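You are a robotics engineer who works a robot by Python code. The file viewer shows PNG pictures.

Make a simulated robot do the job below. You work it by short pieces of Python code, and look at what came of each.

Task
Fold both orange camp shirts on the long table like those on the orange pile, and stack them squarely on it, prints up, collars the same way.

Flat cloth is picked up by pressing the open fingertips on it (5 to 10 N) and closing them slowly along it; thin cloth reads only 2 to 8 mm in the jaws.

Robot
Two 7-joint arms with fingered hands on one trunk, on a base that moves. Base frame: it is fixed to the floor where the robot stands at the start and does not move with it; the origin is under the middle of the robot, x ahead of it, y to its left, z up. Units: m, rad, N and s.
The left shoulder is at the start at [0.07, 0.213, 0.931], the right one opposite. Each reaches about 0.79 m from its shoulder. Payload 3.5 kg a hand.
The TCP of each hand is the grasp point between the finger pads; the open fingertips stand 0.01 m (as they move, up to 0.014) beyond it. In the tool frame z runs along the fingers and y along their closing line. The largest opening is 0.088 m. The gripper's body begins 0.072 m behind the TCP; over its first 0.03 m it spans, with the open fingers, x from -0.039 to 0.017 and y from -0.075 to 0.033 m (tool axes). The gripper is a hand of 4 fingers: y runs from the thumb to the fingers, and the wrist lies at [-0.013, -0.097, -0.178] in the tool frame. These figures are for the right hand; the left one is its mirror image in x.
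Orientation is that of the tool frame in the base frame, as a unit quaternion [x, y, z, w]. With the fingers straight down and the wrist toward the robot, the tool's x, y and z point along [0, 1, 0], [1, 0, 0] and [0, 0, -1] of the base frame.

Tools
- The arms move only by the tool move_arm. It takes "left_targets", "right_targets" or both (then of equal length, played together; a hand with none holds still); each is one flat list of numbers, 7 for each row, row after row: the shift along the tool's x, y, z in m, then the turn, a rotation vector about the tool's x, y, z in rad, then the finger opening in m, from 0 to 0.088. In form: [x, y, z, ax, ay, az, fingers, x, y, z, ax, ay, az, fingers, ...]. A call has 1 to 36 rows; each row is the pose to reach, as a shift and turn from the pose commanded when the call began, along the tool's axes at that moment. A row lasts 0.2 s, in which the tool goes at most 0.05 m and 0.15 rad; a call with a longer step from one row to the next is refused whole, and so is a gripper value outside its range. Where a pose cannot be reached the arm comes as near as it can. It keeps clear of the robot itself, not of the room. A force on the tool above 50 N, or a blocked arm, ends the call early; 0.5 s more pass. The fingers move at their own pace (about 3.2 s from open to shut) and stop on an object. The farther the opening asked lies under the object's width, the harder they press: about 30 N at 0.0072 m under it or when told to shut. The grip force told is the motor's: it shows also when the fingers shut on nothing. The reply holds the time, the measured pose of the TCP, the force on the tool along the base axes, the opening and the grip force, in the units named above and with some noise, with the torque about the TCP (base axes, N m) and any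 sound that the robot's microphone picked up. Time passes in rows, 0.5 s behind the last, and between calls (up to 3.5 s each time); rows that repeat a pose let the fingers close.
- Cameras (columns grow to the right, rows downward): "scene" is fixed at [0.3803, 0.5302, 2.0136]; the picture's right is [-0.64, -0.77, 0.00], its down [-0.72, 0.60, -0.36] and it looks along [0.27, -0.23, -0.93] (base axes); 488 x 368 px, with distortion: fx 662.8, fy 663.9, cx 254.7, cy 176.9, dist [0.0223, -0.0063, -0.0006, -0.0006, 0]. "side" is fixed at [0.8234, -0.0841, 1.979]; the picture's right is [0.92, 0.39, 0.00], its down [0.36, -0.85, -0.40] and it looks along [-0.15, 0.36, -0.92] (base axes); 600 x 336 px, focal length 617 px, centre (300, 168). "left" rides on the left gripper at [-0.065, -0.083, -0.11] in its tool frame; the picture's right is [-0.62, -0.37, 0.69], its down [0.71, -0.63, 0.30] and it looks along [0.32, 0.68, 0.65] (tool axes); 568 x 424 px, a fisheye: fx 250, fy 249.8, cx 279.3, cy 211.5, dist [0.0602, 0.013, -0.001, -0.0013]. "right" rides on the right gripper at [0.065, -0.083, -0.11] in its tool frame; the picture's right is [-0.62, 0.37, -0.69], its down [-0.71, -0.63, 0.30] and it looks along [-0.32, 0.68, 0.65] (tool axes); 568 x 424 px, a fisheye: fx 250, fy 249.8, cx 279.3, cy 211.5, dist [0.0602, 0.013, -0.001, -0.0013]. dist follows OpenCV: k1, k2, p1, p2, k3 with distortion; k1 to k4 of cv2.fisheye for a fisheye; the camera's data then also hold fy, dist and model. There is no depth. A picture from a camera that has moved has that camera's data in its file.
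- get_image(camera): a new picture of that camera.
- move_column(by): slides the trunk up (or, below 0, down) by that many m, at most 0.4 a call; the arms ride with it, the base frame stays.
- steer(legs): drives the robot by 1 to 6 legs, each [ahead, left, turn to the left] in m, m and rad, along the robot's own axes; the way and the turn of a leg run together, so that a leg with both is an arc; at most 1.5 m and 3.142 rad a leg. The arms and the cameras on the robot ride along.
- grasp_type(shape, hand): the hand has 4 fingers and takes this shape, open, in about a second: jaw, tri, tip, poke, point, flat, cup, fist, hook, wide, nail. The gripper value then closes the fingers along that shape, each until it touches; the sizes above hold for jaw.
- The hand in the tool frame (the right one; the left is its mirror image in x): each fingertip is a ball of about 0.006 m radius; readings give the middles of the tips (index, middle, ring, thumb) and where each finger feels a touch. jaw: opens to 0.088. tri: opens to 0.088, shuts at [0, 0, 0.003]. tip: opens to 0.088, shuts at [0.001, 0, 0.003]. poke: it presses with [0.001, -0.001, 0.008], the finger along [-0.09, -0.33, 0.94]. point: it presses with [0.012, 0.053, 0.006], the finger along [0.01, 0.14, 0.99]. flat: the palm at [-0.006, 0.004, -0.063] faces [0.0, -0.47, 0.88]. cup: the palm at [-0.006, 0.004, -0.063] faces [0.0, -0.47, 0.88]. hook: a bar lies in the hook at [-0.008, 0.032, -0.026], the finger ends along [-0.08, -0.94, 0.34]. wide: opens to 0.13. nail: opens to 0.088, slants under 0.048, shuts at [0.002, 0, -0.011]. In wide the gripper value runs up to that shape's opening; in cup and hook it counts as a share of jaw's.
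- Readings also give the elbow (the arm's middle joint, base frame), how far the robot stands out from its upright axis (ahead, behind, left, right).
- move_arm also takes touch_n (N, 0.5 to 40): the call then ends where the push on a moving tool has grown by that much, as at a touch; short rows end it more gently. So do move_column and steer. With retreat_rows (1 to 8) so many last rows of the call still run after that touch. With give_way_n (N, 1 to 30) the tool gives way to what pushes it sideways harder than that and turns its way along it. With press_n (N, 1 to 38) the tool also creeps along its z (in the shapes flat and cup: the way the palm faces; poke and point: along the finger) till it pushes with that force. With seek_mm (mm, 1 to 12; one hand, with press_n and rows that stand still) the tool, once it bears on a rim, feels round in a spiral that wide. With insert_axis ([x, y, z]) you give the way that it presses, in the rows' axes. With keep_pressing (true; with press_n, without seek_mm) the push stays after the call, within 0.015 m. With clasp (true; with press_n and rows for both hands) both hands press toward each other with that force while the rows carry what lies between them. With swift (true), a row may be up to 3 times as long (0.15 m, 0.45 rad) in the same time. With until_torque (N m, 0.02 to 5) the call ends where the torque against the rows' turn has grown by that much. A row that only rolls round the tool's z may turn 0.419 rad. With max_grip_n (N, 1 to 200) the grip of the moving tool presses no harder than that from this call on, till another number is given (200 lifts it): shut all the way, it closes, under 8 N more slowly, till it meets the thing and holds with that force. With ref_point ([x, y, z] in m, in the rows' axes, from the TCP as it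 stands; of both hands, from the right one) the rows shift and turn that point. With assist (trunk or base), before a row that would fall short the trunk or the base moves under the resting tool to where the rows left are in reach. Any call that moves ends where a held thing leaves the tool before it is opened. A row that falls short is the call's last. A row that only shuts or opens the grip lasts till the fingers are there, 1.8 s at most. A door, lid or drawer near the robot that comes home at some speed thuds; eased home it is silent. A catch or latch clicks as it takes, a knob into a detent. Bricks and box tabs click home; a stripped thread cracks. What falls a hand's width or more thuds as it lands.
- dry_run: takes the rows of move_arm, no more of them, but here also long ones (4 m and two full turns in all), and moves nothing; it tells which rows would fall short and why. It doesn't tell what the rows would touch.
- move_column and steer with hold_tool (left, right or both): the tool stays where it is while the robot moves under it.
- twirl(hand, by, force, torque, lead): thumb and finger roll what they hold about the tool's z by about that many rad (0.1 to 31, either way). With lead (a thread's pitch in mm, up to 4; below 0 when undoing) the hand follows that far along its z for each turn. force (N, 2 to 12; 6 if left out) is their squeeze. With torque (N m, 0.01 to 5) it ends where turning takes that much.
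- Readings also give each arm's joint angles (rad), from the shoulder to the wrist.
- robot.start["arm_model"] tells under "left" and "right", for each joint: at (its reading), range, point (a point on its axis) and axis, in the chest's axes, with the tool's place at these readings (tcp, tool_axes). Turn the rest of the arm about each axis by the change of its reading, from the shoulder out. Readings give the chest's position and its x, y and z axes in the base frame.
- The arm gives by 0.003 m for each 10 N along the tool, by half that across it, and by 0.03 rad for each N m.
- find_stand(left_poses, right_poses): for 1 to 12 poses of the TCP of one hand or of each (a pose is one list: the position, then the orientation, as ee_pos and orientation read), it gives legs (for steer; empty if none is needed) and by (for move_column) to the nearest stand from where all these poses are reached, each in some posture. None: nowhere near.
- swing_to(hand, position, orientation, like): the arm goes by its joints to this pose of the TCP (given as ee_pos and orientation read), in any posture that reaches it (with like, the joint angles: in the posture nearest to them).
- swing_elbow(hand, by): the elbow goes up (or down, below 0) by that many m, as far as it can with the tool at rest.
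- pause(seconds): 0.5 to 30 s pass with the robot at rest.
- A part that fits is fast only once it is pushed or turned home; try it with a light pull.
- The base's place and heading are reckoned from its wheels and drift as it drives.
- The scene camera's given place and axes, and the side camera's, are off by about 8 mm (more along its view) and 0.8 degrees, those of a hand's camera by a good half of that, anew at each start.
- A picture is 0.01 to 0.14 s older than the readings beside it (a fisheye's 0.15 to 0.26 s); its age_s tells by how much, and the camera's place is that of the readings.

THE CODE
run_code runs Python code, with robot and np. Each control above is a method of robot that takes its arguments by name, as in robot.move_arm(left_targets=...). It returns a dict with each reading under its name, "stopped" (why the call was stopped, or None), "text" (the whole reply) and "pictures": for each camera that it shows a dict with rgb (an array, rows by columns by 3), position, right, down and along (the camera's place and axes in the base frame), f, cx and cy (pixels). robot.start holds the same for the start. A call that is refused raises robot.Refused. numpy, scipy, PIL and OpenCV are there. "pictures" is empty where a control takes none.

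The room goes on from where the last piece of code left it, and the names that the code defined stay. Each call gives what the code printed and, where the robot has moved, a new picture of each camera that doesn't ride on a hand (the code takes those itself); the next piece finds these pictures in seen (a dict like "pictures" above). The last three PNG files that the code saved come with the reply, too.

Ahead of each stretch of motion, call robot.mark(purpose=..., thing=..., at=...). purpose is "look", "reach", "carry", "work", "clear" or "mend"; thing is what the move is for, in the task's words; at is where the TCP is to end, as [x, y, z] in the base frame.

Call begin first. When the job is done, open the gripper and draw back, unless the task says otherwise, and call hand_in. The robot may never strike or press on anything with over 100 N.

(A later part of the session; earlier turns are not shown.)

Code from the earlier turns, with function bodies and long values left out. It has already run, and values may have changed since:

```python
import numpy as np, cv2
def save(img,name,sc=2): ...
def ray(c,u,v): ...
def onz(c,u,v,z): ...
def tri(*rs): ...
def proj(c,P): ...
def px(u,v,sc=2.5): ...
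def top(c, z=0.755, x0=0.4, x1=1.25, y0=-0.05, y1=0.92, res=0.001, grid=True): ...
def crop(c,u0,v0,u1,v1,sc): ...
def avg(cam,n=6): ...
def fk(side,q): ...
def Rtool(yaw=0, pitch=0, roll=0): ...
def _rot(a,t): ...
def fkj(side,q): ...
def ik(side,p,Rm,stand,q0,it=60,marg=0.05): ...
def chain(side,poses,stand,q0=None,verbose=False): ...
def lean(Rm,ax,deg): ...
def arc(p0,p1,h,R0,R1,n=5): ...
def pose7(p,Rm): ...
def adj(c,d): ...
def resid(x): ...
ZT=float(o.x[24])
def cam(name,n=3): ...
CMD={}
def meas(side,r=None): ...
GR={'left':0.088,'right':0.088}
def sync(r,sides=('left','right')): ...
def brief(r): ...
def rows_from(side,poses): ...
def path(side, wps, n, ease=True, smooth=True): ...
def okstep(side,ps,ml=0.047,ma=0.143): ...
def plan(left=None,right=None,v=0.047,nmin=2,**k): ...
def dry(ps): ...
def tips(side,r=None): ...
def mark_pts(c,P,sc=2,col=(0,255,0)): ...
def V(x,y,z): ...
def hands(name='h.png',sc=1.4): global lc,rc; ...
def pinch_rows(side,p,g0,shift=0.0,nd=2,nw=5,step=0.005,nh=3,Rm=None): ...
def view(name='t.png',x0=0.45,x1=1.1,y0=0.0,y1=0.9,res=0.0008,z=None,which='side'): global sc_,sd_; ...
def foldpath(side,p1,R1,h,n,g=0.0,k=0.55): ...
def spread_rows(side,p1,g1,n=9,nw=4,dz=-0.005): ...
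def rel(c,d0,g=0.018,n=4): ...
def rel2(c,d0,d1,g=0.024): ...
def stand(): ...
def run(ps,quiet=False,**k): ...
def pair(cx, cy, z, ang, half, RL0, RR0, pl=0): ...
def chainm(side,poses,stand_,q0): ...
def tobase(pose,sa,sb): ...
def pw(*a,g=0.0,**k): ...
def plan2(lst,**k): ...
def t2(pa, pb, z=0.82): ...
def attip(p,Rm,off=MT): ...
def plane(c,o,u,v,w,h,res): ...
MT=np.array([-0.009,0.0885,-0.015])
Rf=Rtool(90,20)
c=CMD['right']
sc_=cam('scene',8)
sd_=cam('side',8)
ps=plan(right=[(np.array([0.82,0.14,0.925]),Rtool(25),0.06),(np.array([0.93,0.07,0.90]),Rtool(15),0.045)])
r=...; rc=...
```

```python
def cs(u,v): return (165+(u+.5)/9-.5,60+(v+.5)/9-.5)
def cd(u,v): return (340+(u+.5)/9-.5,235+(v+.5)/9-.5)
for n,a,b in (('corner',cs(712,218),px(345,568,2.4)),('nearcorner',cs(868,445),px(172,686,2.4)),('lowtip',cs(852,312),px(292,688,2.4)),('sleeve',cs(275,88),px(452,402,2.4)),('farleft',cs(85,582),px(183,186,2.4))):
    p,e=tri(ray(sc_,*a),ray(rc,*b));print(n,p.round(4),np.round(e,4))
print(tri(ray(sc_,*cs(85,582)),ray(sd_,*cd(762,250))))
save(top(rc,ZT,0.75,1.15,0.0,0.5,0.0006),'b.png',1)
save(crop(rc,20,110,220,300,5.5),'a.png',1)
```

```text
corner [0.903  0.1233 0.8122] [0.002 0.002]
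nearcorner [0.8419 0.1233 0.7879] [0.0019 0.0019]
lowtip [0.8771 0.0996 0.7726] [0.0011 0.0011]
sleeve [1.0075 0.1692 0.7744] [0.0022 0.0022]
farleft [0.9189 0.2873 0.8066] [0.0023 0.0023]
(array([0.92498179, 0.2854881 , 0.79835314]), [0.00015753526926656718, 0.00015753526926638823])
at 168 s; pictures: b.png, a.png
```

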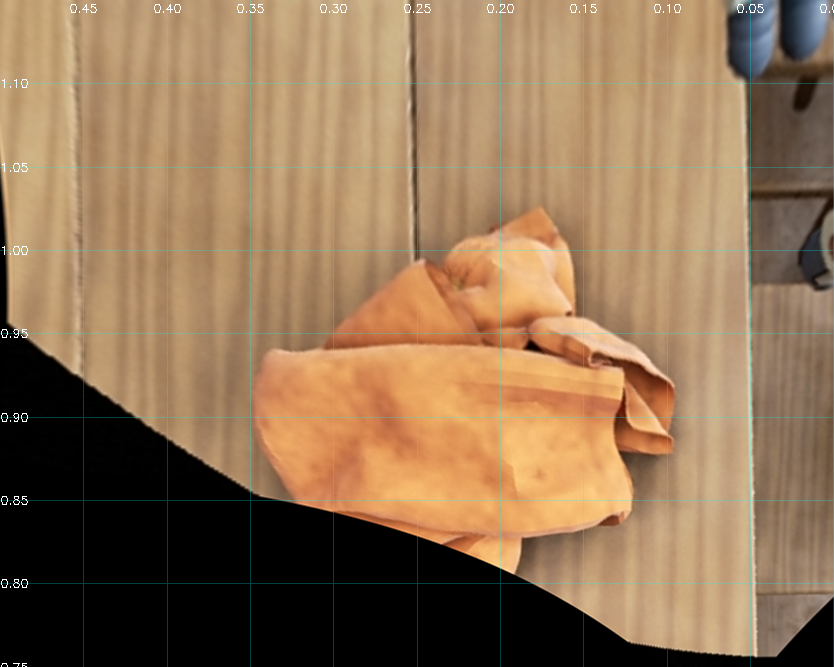

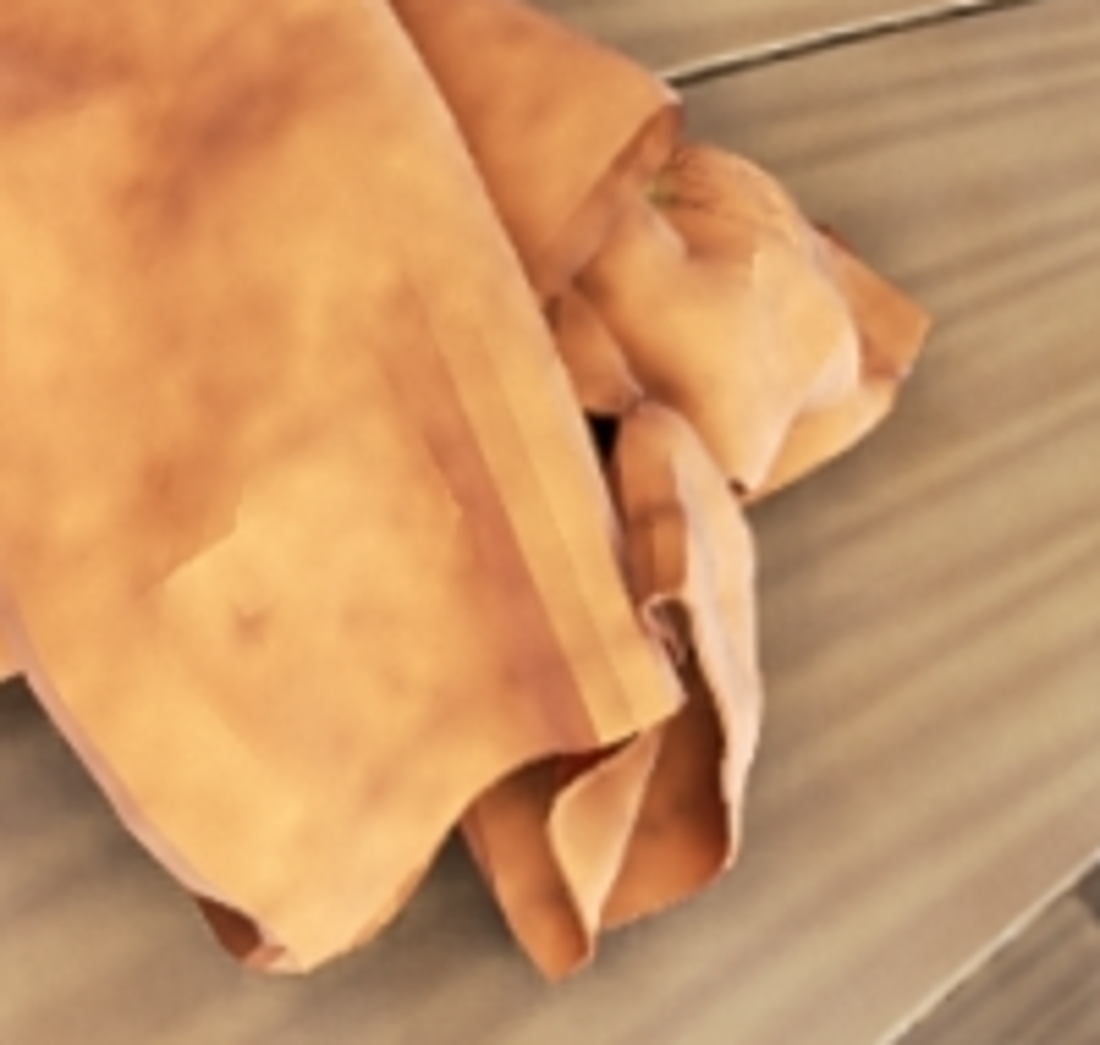

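```python
robot.mark(purpose='reach',thing='crumpled orange camp shirt',at=[0.897,0.142,0.79])
r=run(plan(right=[(np.array([0.905,0.13,0.86]),Rtool(5),0.04),(np.array([0.897,0.142,0.835]),Rtool(3),0.04)],v=0.04),quiet=True)
r=run(plan(right=[(np.array([0.897,0.142,0.792]),Rtool(3),0.04)],v=0.008),touch_n=3)
rc=avg('right',3);save(rc['rgb'],'a.png',2.4)
```

```text
t 171.4 stopped: None
  left [0.8538, 0.6152, 0.885] F [0.5, -0.4, -0.2] w 0.0853 gf 0.1 q [2.01, 0.52, 0.28, 1.74, -0.23, -0.07, -1.29]
  right [0.8977, 0.1424, 0.7923] F [0.0, -0.1, 0.3] w 0.0405 gf 0.1 q [1.52, 0.86, 0.88, 1.47, 0.28, 0.31, -1.07]
at 171 s; pictures: scene, side, a.png
```

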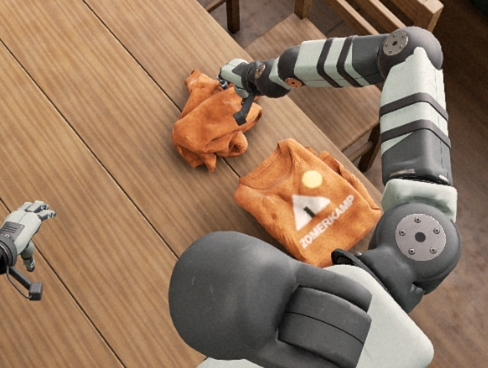

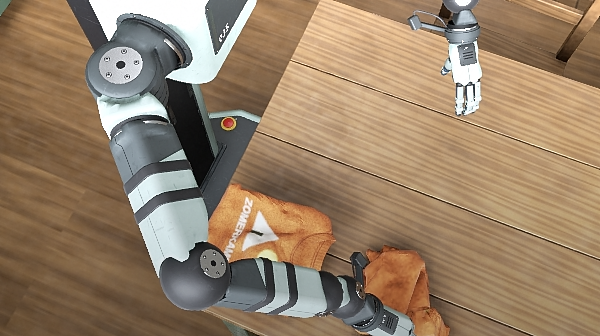

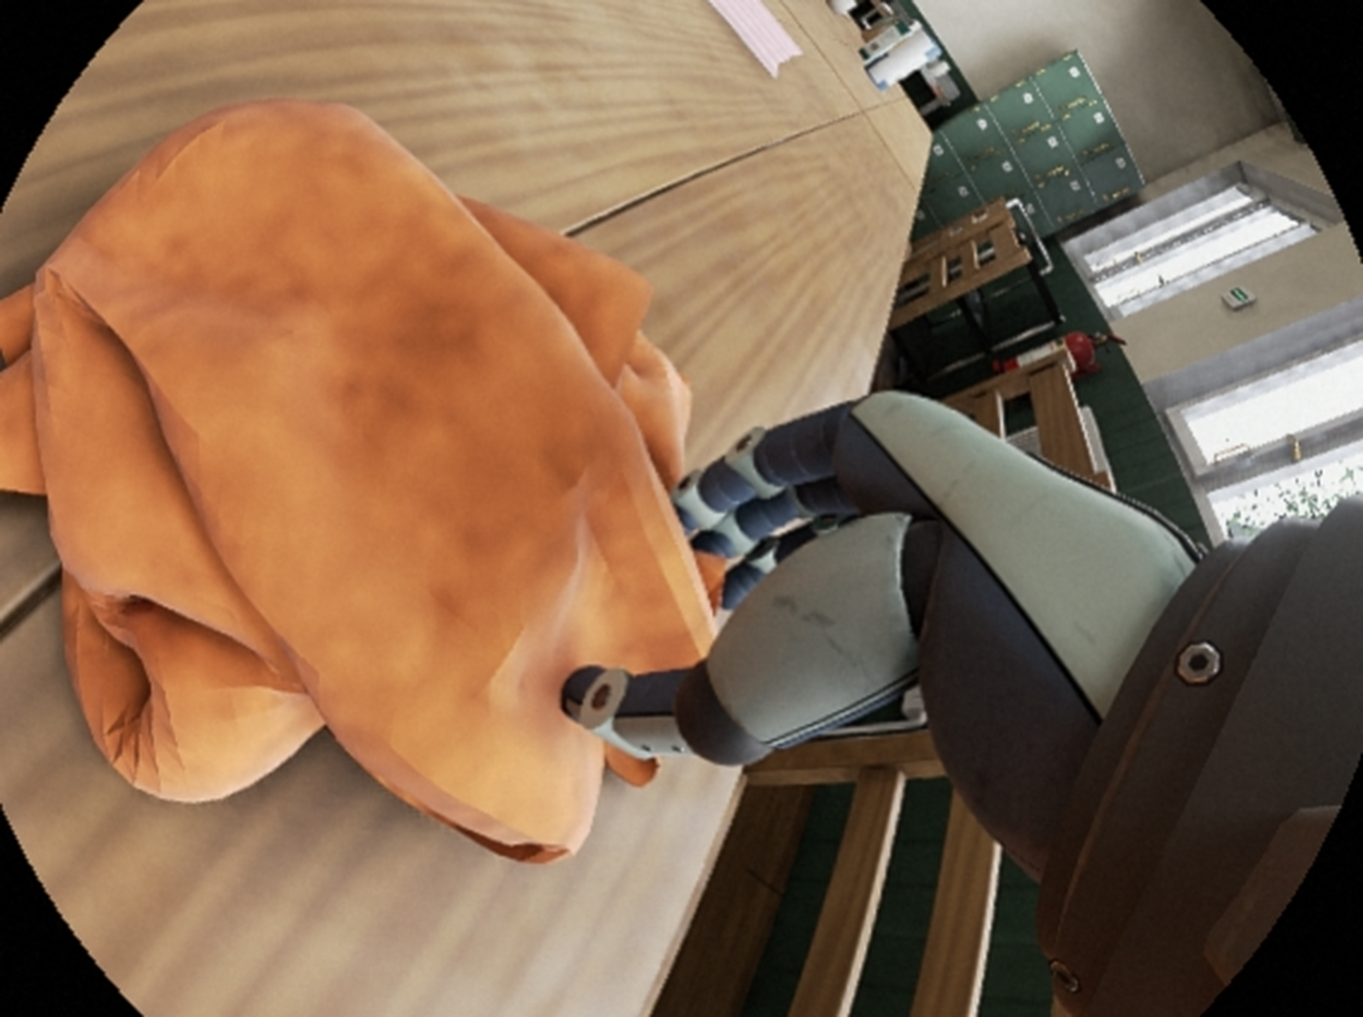

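```python
c=CMD['right']
r=run({'right':[(c[0]+[0,0,-0.002],c[1],0.04*(1-(i+1)/8)) for i in range(8)]+[(c[0]+[0,0,-0.002],c[1],0)]*2},max_grip_n=16)
print(r['right_fingertips'])
robot.mark(purpose='carry',thing='crumpled shirt, to spread it out on the table',at=[0.88,0.33,1.10])
ps=plan(right=[(np.array([0.90,0.17,0.87]),Rtool(3),0),(np.array([0.90,0.27,1.0]),Rtool(15,10),0),(np.array([0.89,0.34,1.10]),Rtool(25,20),0)],v=0.04)
r=dry(ps)
if 'every row' in r['text']:
    r=run(ps);hands()
```

```text
t 174.1 stopped: None
  left [0.8537, 0.6152, 0.8849] F [0.4, -0.4, -0.1] w 0.0853 gf 0.0 q [2.01, 0.52, 0.28, 1.74, -0.23, -0.07, -1.29]
  right [0.8977, 0.143, 0.7903] F [0.1, -0.1, 0.2] w 0.0094 gf 16.0 q [1.51, 0.85, 0.88, 1.46, 0.28, 0.31, -1.07]
[[0.0038, 0.0113, 0.0034], [-0.0081, 0.0097, 0.0036], [-0.0231, 0.005, 0.0], [0.0016, -0.0044, -0.0002]]
12 rows; dry: every row is in reach
right fingertips at the last pose, as now bent (base frame): [[0.898, 0.349, 1.101], [0.903, 0.337, 1.101], [0.904, 0.322, 1.102], [0.886, 0.34, 1.099]]
t 177.7 stopped: None
  left [0.8538, 0.6155, 0.8848] F [0.3, -0.5, -0.1] w 0.0853 gf 0.0 q [2.01, 0.52, 0.28, 1.74, -0.23, -0.07, -1.29]
  right [0.8895, 0.3408, 1.0995] F [0.1, -0.2, -0.6] w 0.0083 gf 16.7 q [2.1, 0.83, 1.17, 2.05, 0.69, 0.38, -0.86]
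at 178 s; pictures: scene, side, h.png
```

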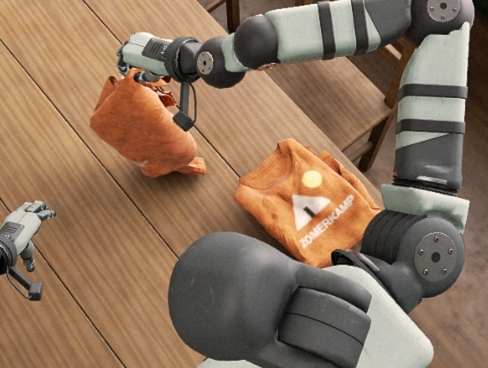

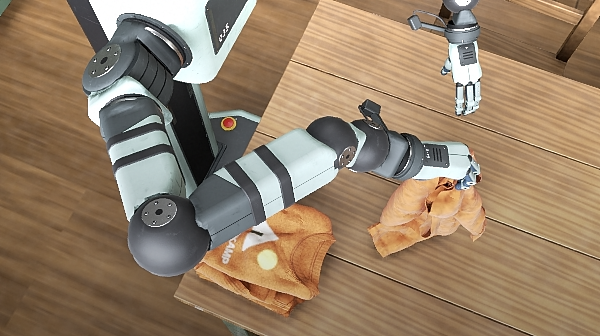

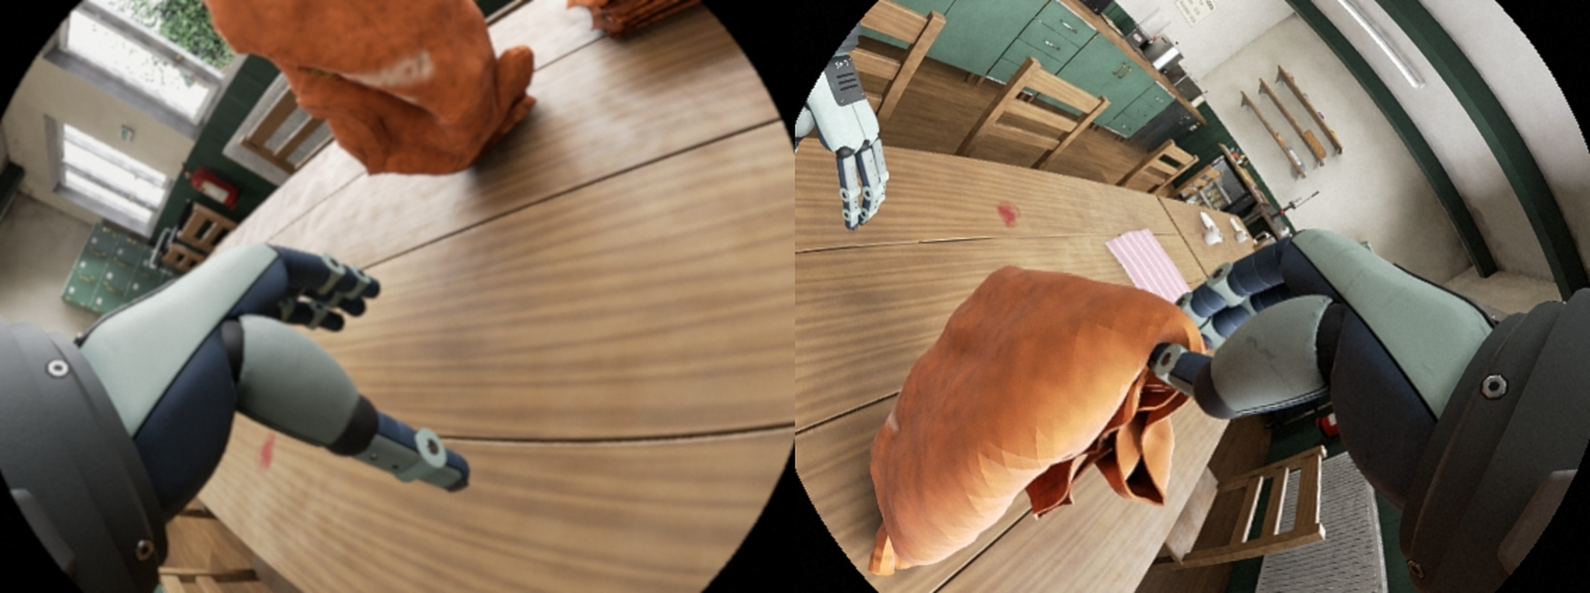

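```python
ps=plan(right=[(np.array([0.90,0.42,1.22]),Rtool(30,35),0),(np.array([0.90,0.46,1.31]),Rtool(32,45),0)],
        left=[(np.array([0.82,0.72,0.95]),Rtool(-55,10),0.06),(np.array([0.80,0.78,1.0]),Rtool(-45,20),0.05)],v=0.04)
r=dry(ps)
if 'every row' in r['text']:
    r=run(ps);hands(sc=1.6)
```

```text
8 rows; dry: every row is in reach
left fingertips at the last pose, as now bent (base frame): [[0.829, 0.744, 1.015], [0.84, 0.753, 1.014], [0.85, 0.763, 1.018], [0.766, 0.814, 0.982]]
right fingertips at the last pose, as now bent (base frame): [[0.905, 0.472, 1.315], [0.911, 0.458, 1.315], [0.915, 0.444, 1.313], [0.896, 0.463, 1.307]]
t 182.1 stopped: None
  left [0.7992, 0.7811, 1.0] F [0.5, -0.3, -0.4] w 0.05 gf 0.1 q [2.75, 1.03, -0.35, 1.93, -0.36, -0.38, -1.54]
  right [0.8985, 0.4616, 1.3099] F [0.0, 0.1, -0.5] w 0.008 gf 15.9 q [2.28, 0.61, 1.38, 1.91, 0.58, 0.44, -0.78]
at 182 s; pictures: scene, side, h.png
```

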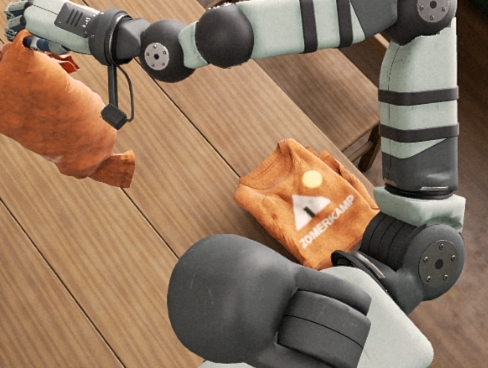

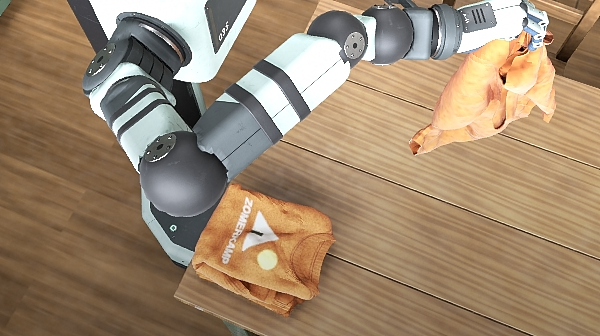

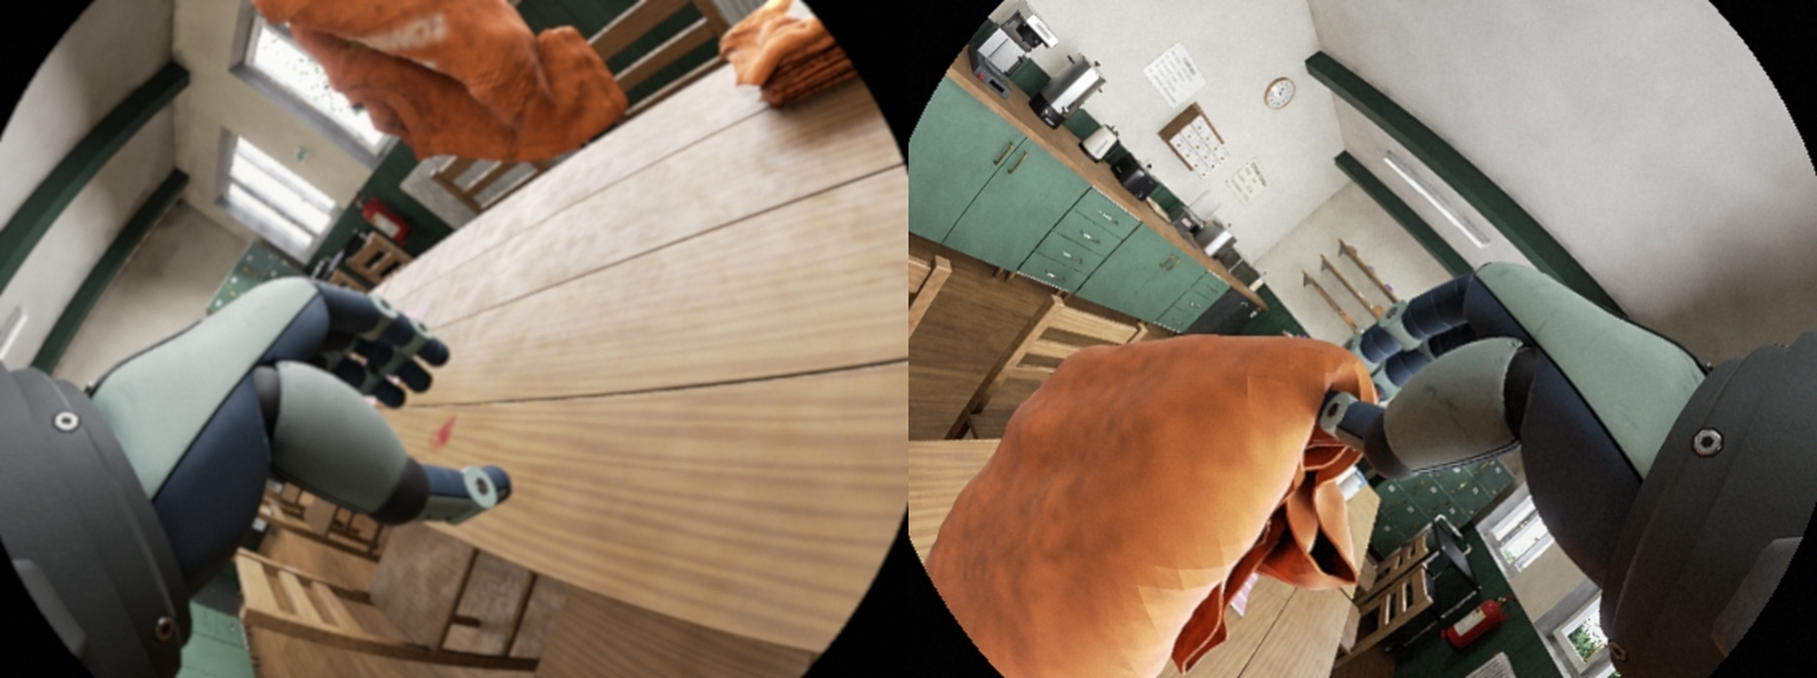

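```python
sc_=cam('scene',6);sd_=cam('side',6);lc=avg('left',5)
save(crop(sd_,395,10,575,170,6.5),'a.png',1)
save(crop(sc_,0,20,160,200,5.5),'b.png',1)
save(crop(lc,140,0,420,130,5),'c.png',1)
```

```text
at 184 s; pictures: a.png, b.png, c.png
```

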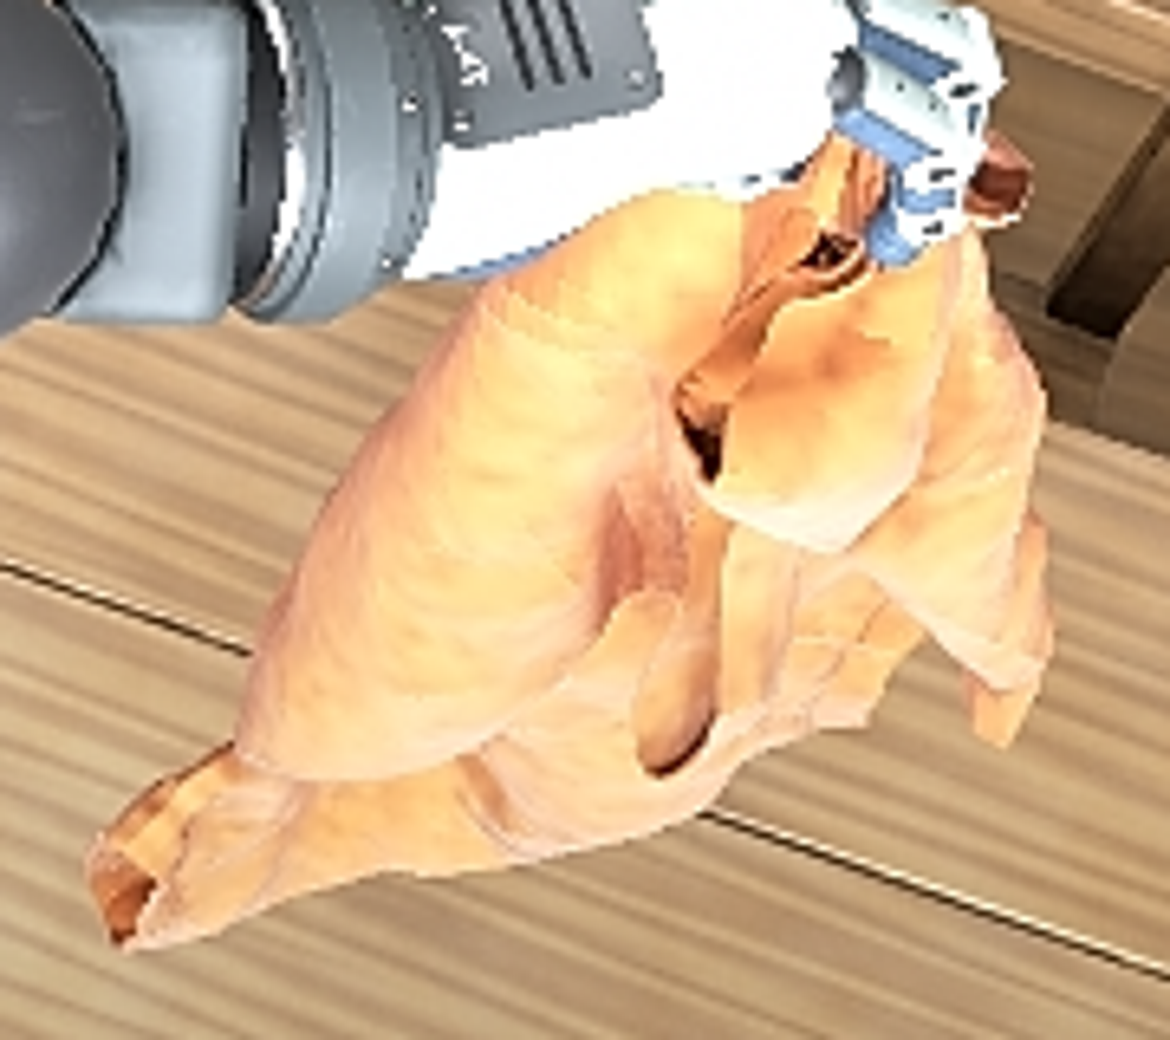

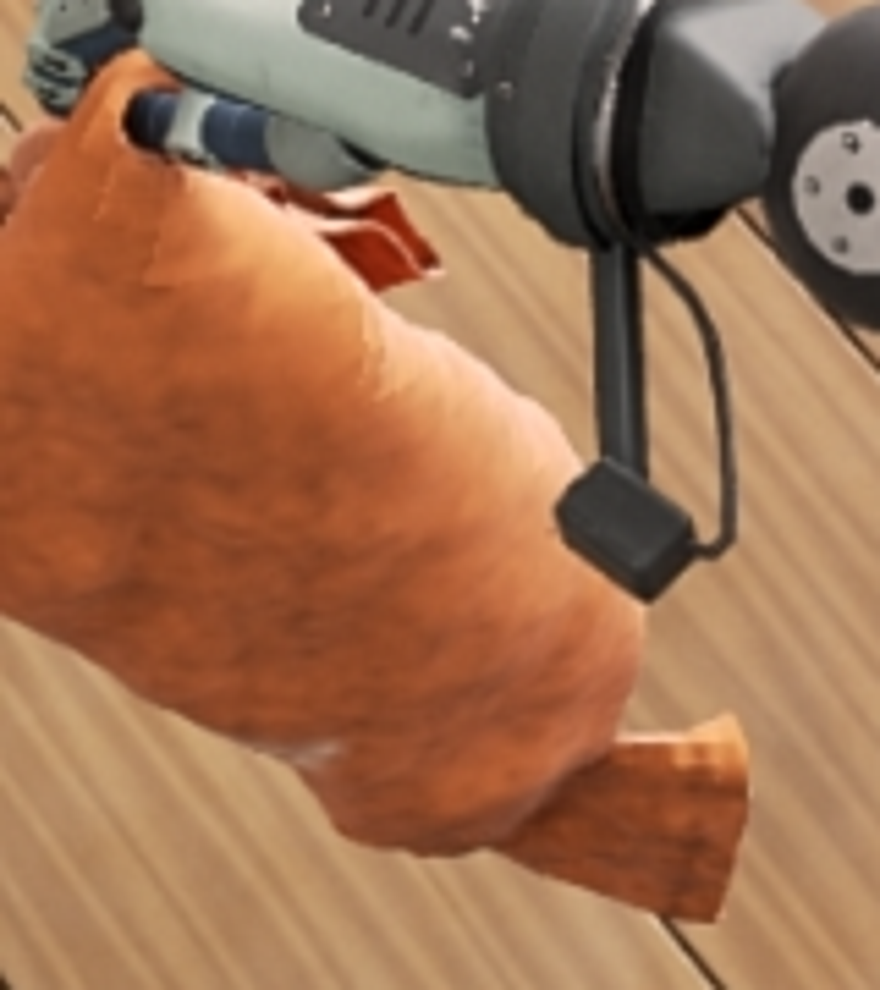

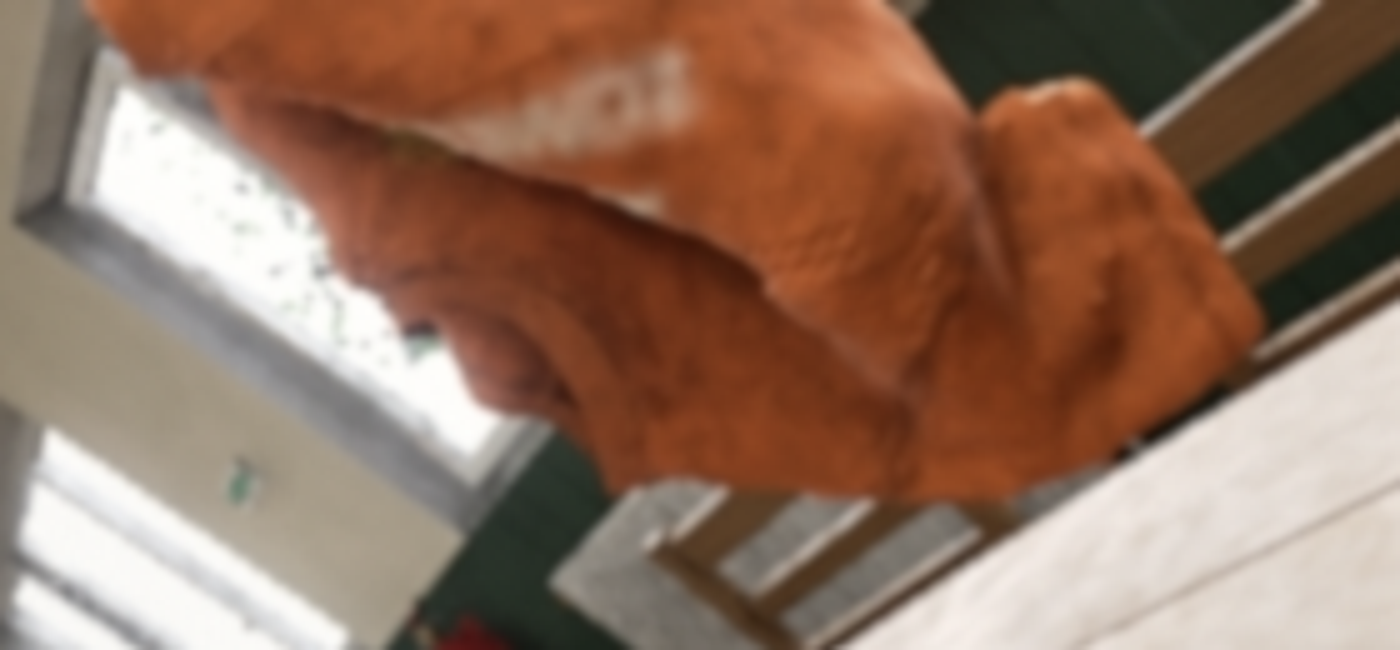

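```python
def cc(u,v,u0,v0,sc): return (u0+(u+.5)/sc-.5,v0+(v+.5)/sc-.5)
A={'topcorner':[ray(sd_,*cc(125,948,395,10,6.5)),ray(sc_,*cc(715,918,0,20,5.5)),ray(lc,*cc(1265,335,140,0,5))],
   'lowcorner':[ray(sd_,*cc(95,860,395,10,6.5)),ray(sc_,*cc(735,718,0,20,5.5)),ray(lc,*cc(1080,80,140,0,5))]}
for k,v in A.items():
    print(k,tri(*v),tri(v[0],v[1]),tri(v[1],v[2]))
print('collar',tri(ray(lc,*cc(620,490,140,0,5)),ray(sd_,*cc(860,725,395,10,6.5))))
print('shoulder',tri(ray(lc,*cc(1000,497,140,0,5)),ray(sd_,*cc(400,875,395,10,6.5))))
```

```text
topcorner (array([0.82577455, 0.43729533, 0.92350377]), [0.007289608729214306, 0.00656458568675065, 0.005542922917254707]) (array([0.83146396, 0.44224359, 0.9039935 ]), [0.0010837206763362544, 0.001083720676336393]) (array([0.81909816, 0.44366103, 0.93022795]), [0.0006836639827699544, 0.0006836639827699799])
lowcorner (array([0.82130478, 0.408289  , 1.02161304]), [0.005641418562019984, 0.0080443471534414, 0.0029578860295134874]) (array([0.82092116, 0.40728263, 1.02866231]), [0.006378611282081636, 0.006378611282081589]) (array([0.82449332, 0.40854124, 1.02116293]), [0.005303709646615469, 0.0053037096466154645])
collar (array([0.98820406, 0.50973179, 1.04153176]), [0.0002637186438780252, 0.0002637186438778268])
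shoulder (array([0.90235112, 0.4779483 , 0.94609497]), [0.006509038456506803, 0.006509038456506658])
at 184 s; pictures: none, as the robot has not moved
```

```python
ps=plan(right=[(np.array([0.84,0.57,1.20]),Rtool(32,40),0),(np.array([0.83,0.59,1.135]),Rtool(32,36),0),(np.array([0.85,0.50,1.02]),Rtool(28,28),0),(np.array([0.87,0.42,0.93]),Rtool(25,20),0)],
        left=[(np.array([0.74,0.78,0.97]),Rtool(-45,10),0.04),(np.array([0.70,0.74,0.90]),Rtool(-45,0),0.03)],v=0.035)
r=dry(ps)
if 'every row' in r['text']:
    robot.mark(purpose='carry',thing='second shirt, its sleeve onto the table',at=[0.87,0.42,0.93])
    r=run(ps);hands(sc=1.6);view(x0=0.55,x1=1.1,y0=0.3,y1=0.85,res=0.0007,which='both')
```

```text
19 rows; dry: every row is in reach
left fingertips at the last pose, as now bent (base frame): [[0.718, 0.715, 0.896], [0.728, 0.725, 0.897], [0.739, 0.734, 0.9], [0.677, 0.763, 0.898]]
right fingertips at the last pose, as now bent (base frame): [[0.881, 0.429, 0.93], [0.885, 0.414, 0.93], [0.886, 0.399, 0.931], [0.869, 0.42, 0.929]]
t 189.2 stopped: None
  left [0.7, 0.7409, 0.9001] F [0.4, -0.2, 0.0] w 0.0298 gf 0.1 q [2.47, 0.8, -0.38, 2.24, -0.36, 0.04, -1.62]
  right [0.8728, 0.419, 0.9306] F [0.0, -0.1, -0.3] w 0.0077 gf 16.4 q [1.84, 0.43, 0.78, 1.96, 0.15, 0.78, -0.89]
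at 190 s; pictures: scene, side, h.png, t.png
```

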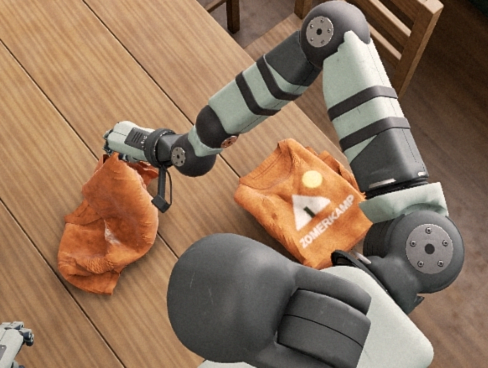

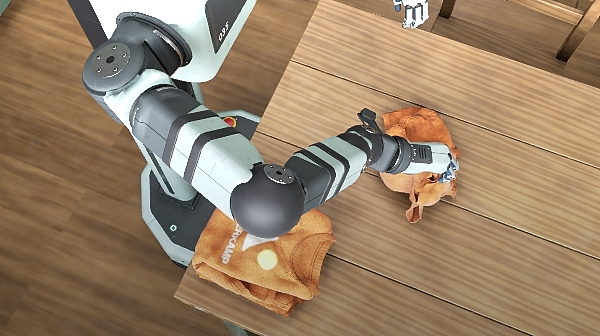

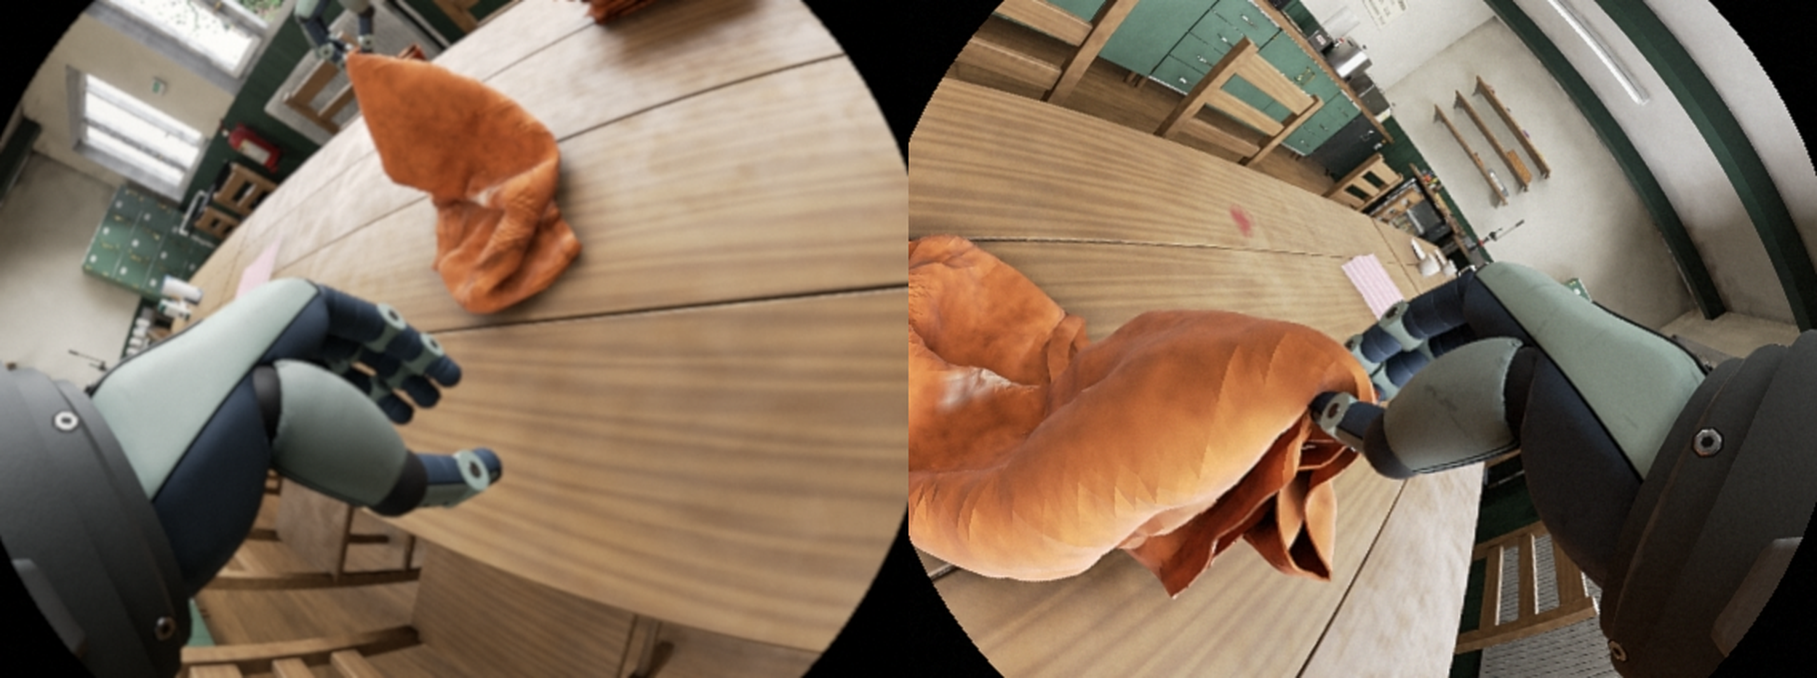

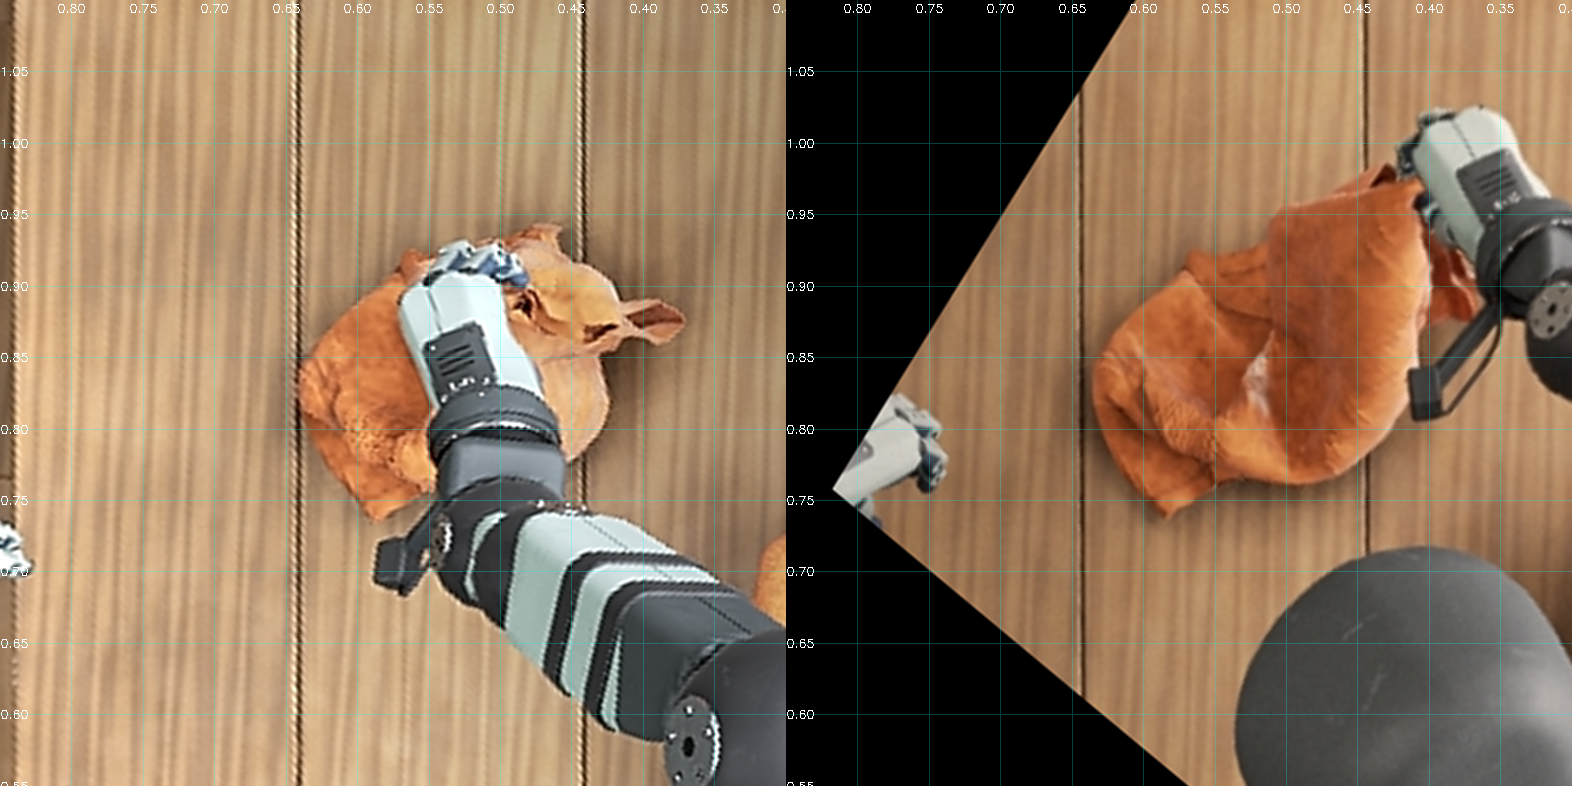

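```python
lc=avg('left',5);save(crop(lc,250,70,390,210,7),'a.png',1)
sc_=cam('scene',6);save(crop(sc_,45,195,165,305,8),'b.png',1)
sd_=cam('side',6);save(crop(sd_,370,95,470,235,7),'c.png',1)
```

```text
at 190 s; pictures: a.png, b.png, c.png
```

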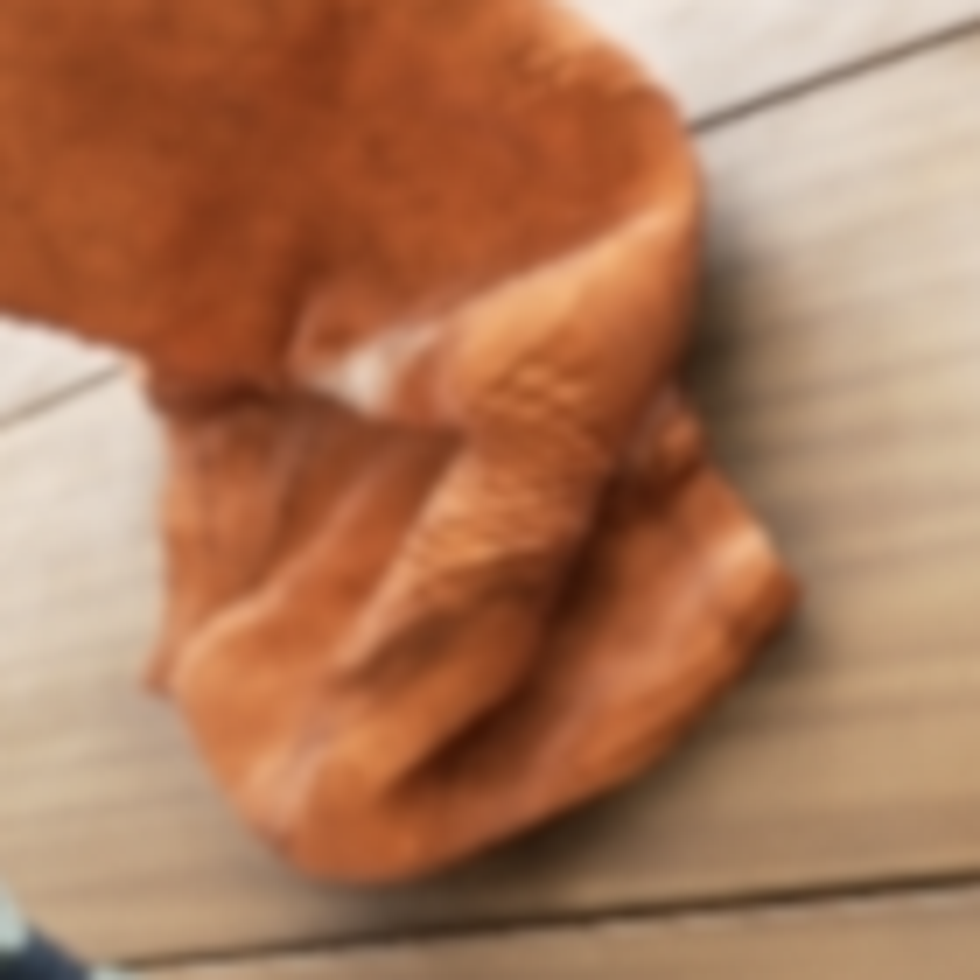

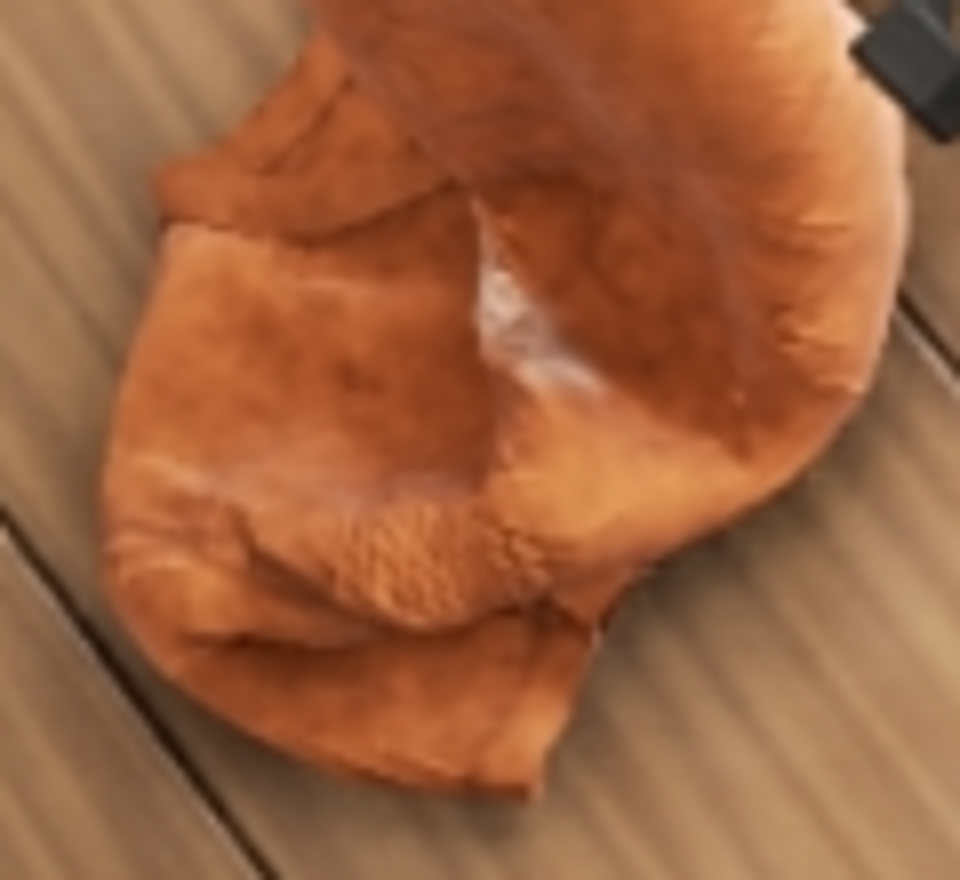

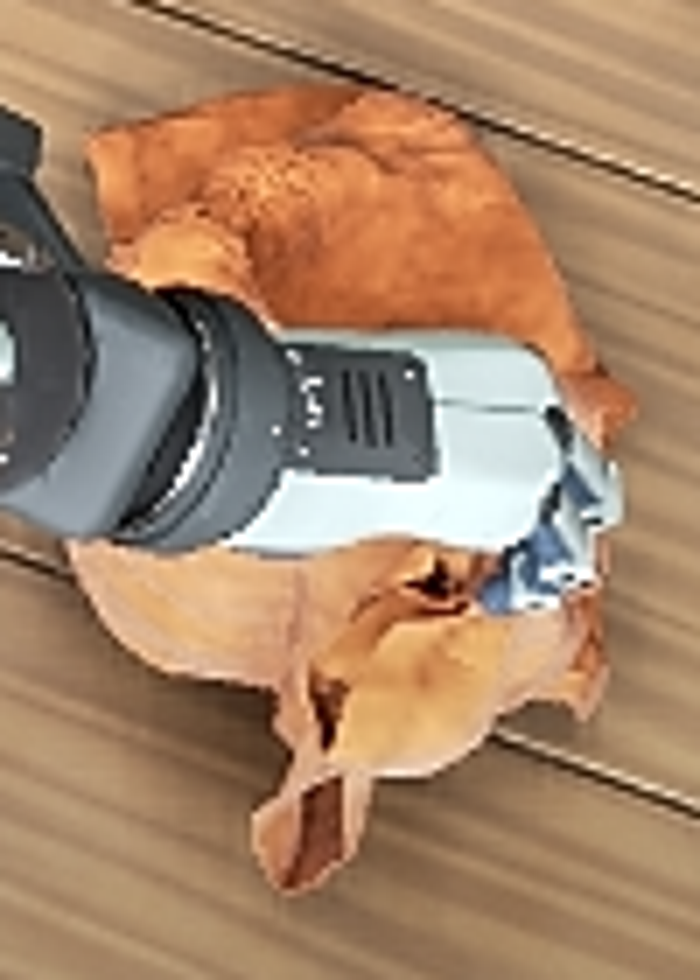

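```python
ps=plan(right=[(np.array([0.76,0.41,0.94]),Rtool(38,10),0),(np.array([0.62,0.42,0.88]),Rtool(55,0),0)],v=0.03)
r=dry(ps)
if 'every row' in r['text']:
    robot.mark(purpose='work',thing='spread out the second shirt',at=[0.62,0.42,0.88])
    r=run(ps);hands(sc=1.6);view(x0=0.5,x1=1.1,y0=0.28,y1=0.8,res=0.0006,which='both')
```

```text
11 rows; dry: every row is in reach
right fingertips at the last pose, as now bent (base frame): [[0.621, 0.432, 0.875], [0.633, 0.422, 0.876], [0.641, 0.409, 0.879], [0.615, 0.418, 0.879]]
t 192.9 stopped: None
  left [0.7001, 0.7407, 0.9003] F [0.5, -0.1, -0.1] w 0.0298 gf 0.1 q [2.46, 0.8, -0.37, 2.24, -0.36, 0.04, -1.62]
  right [0.6195, 0.4197, 0.8793] F [-0.1, 0.0, -0.1] w 0.0075 gf 15.7 q [1.78, 0.42, 0.71, 2.48, 0.24, 0.85, -1.12]
at 193 s; pictures: scene, side, h.png, t.png
```

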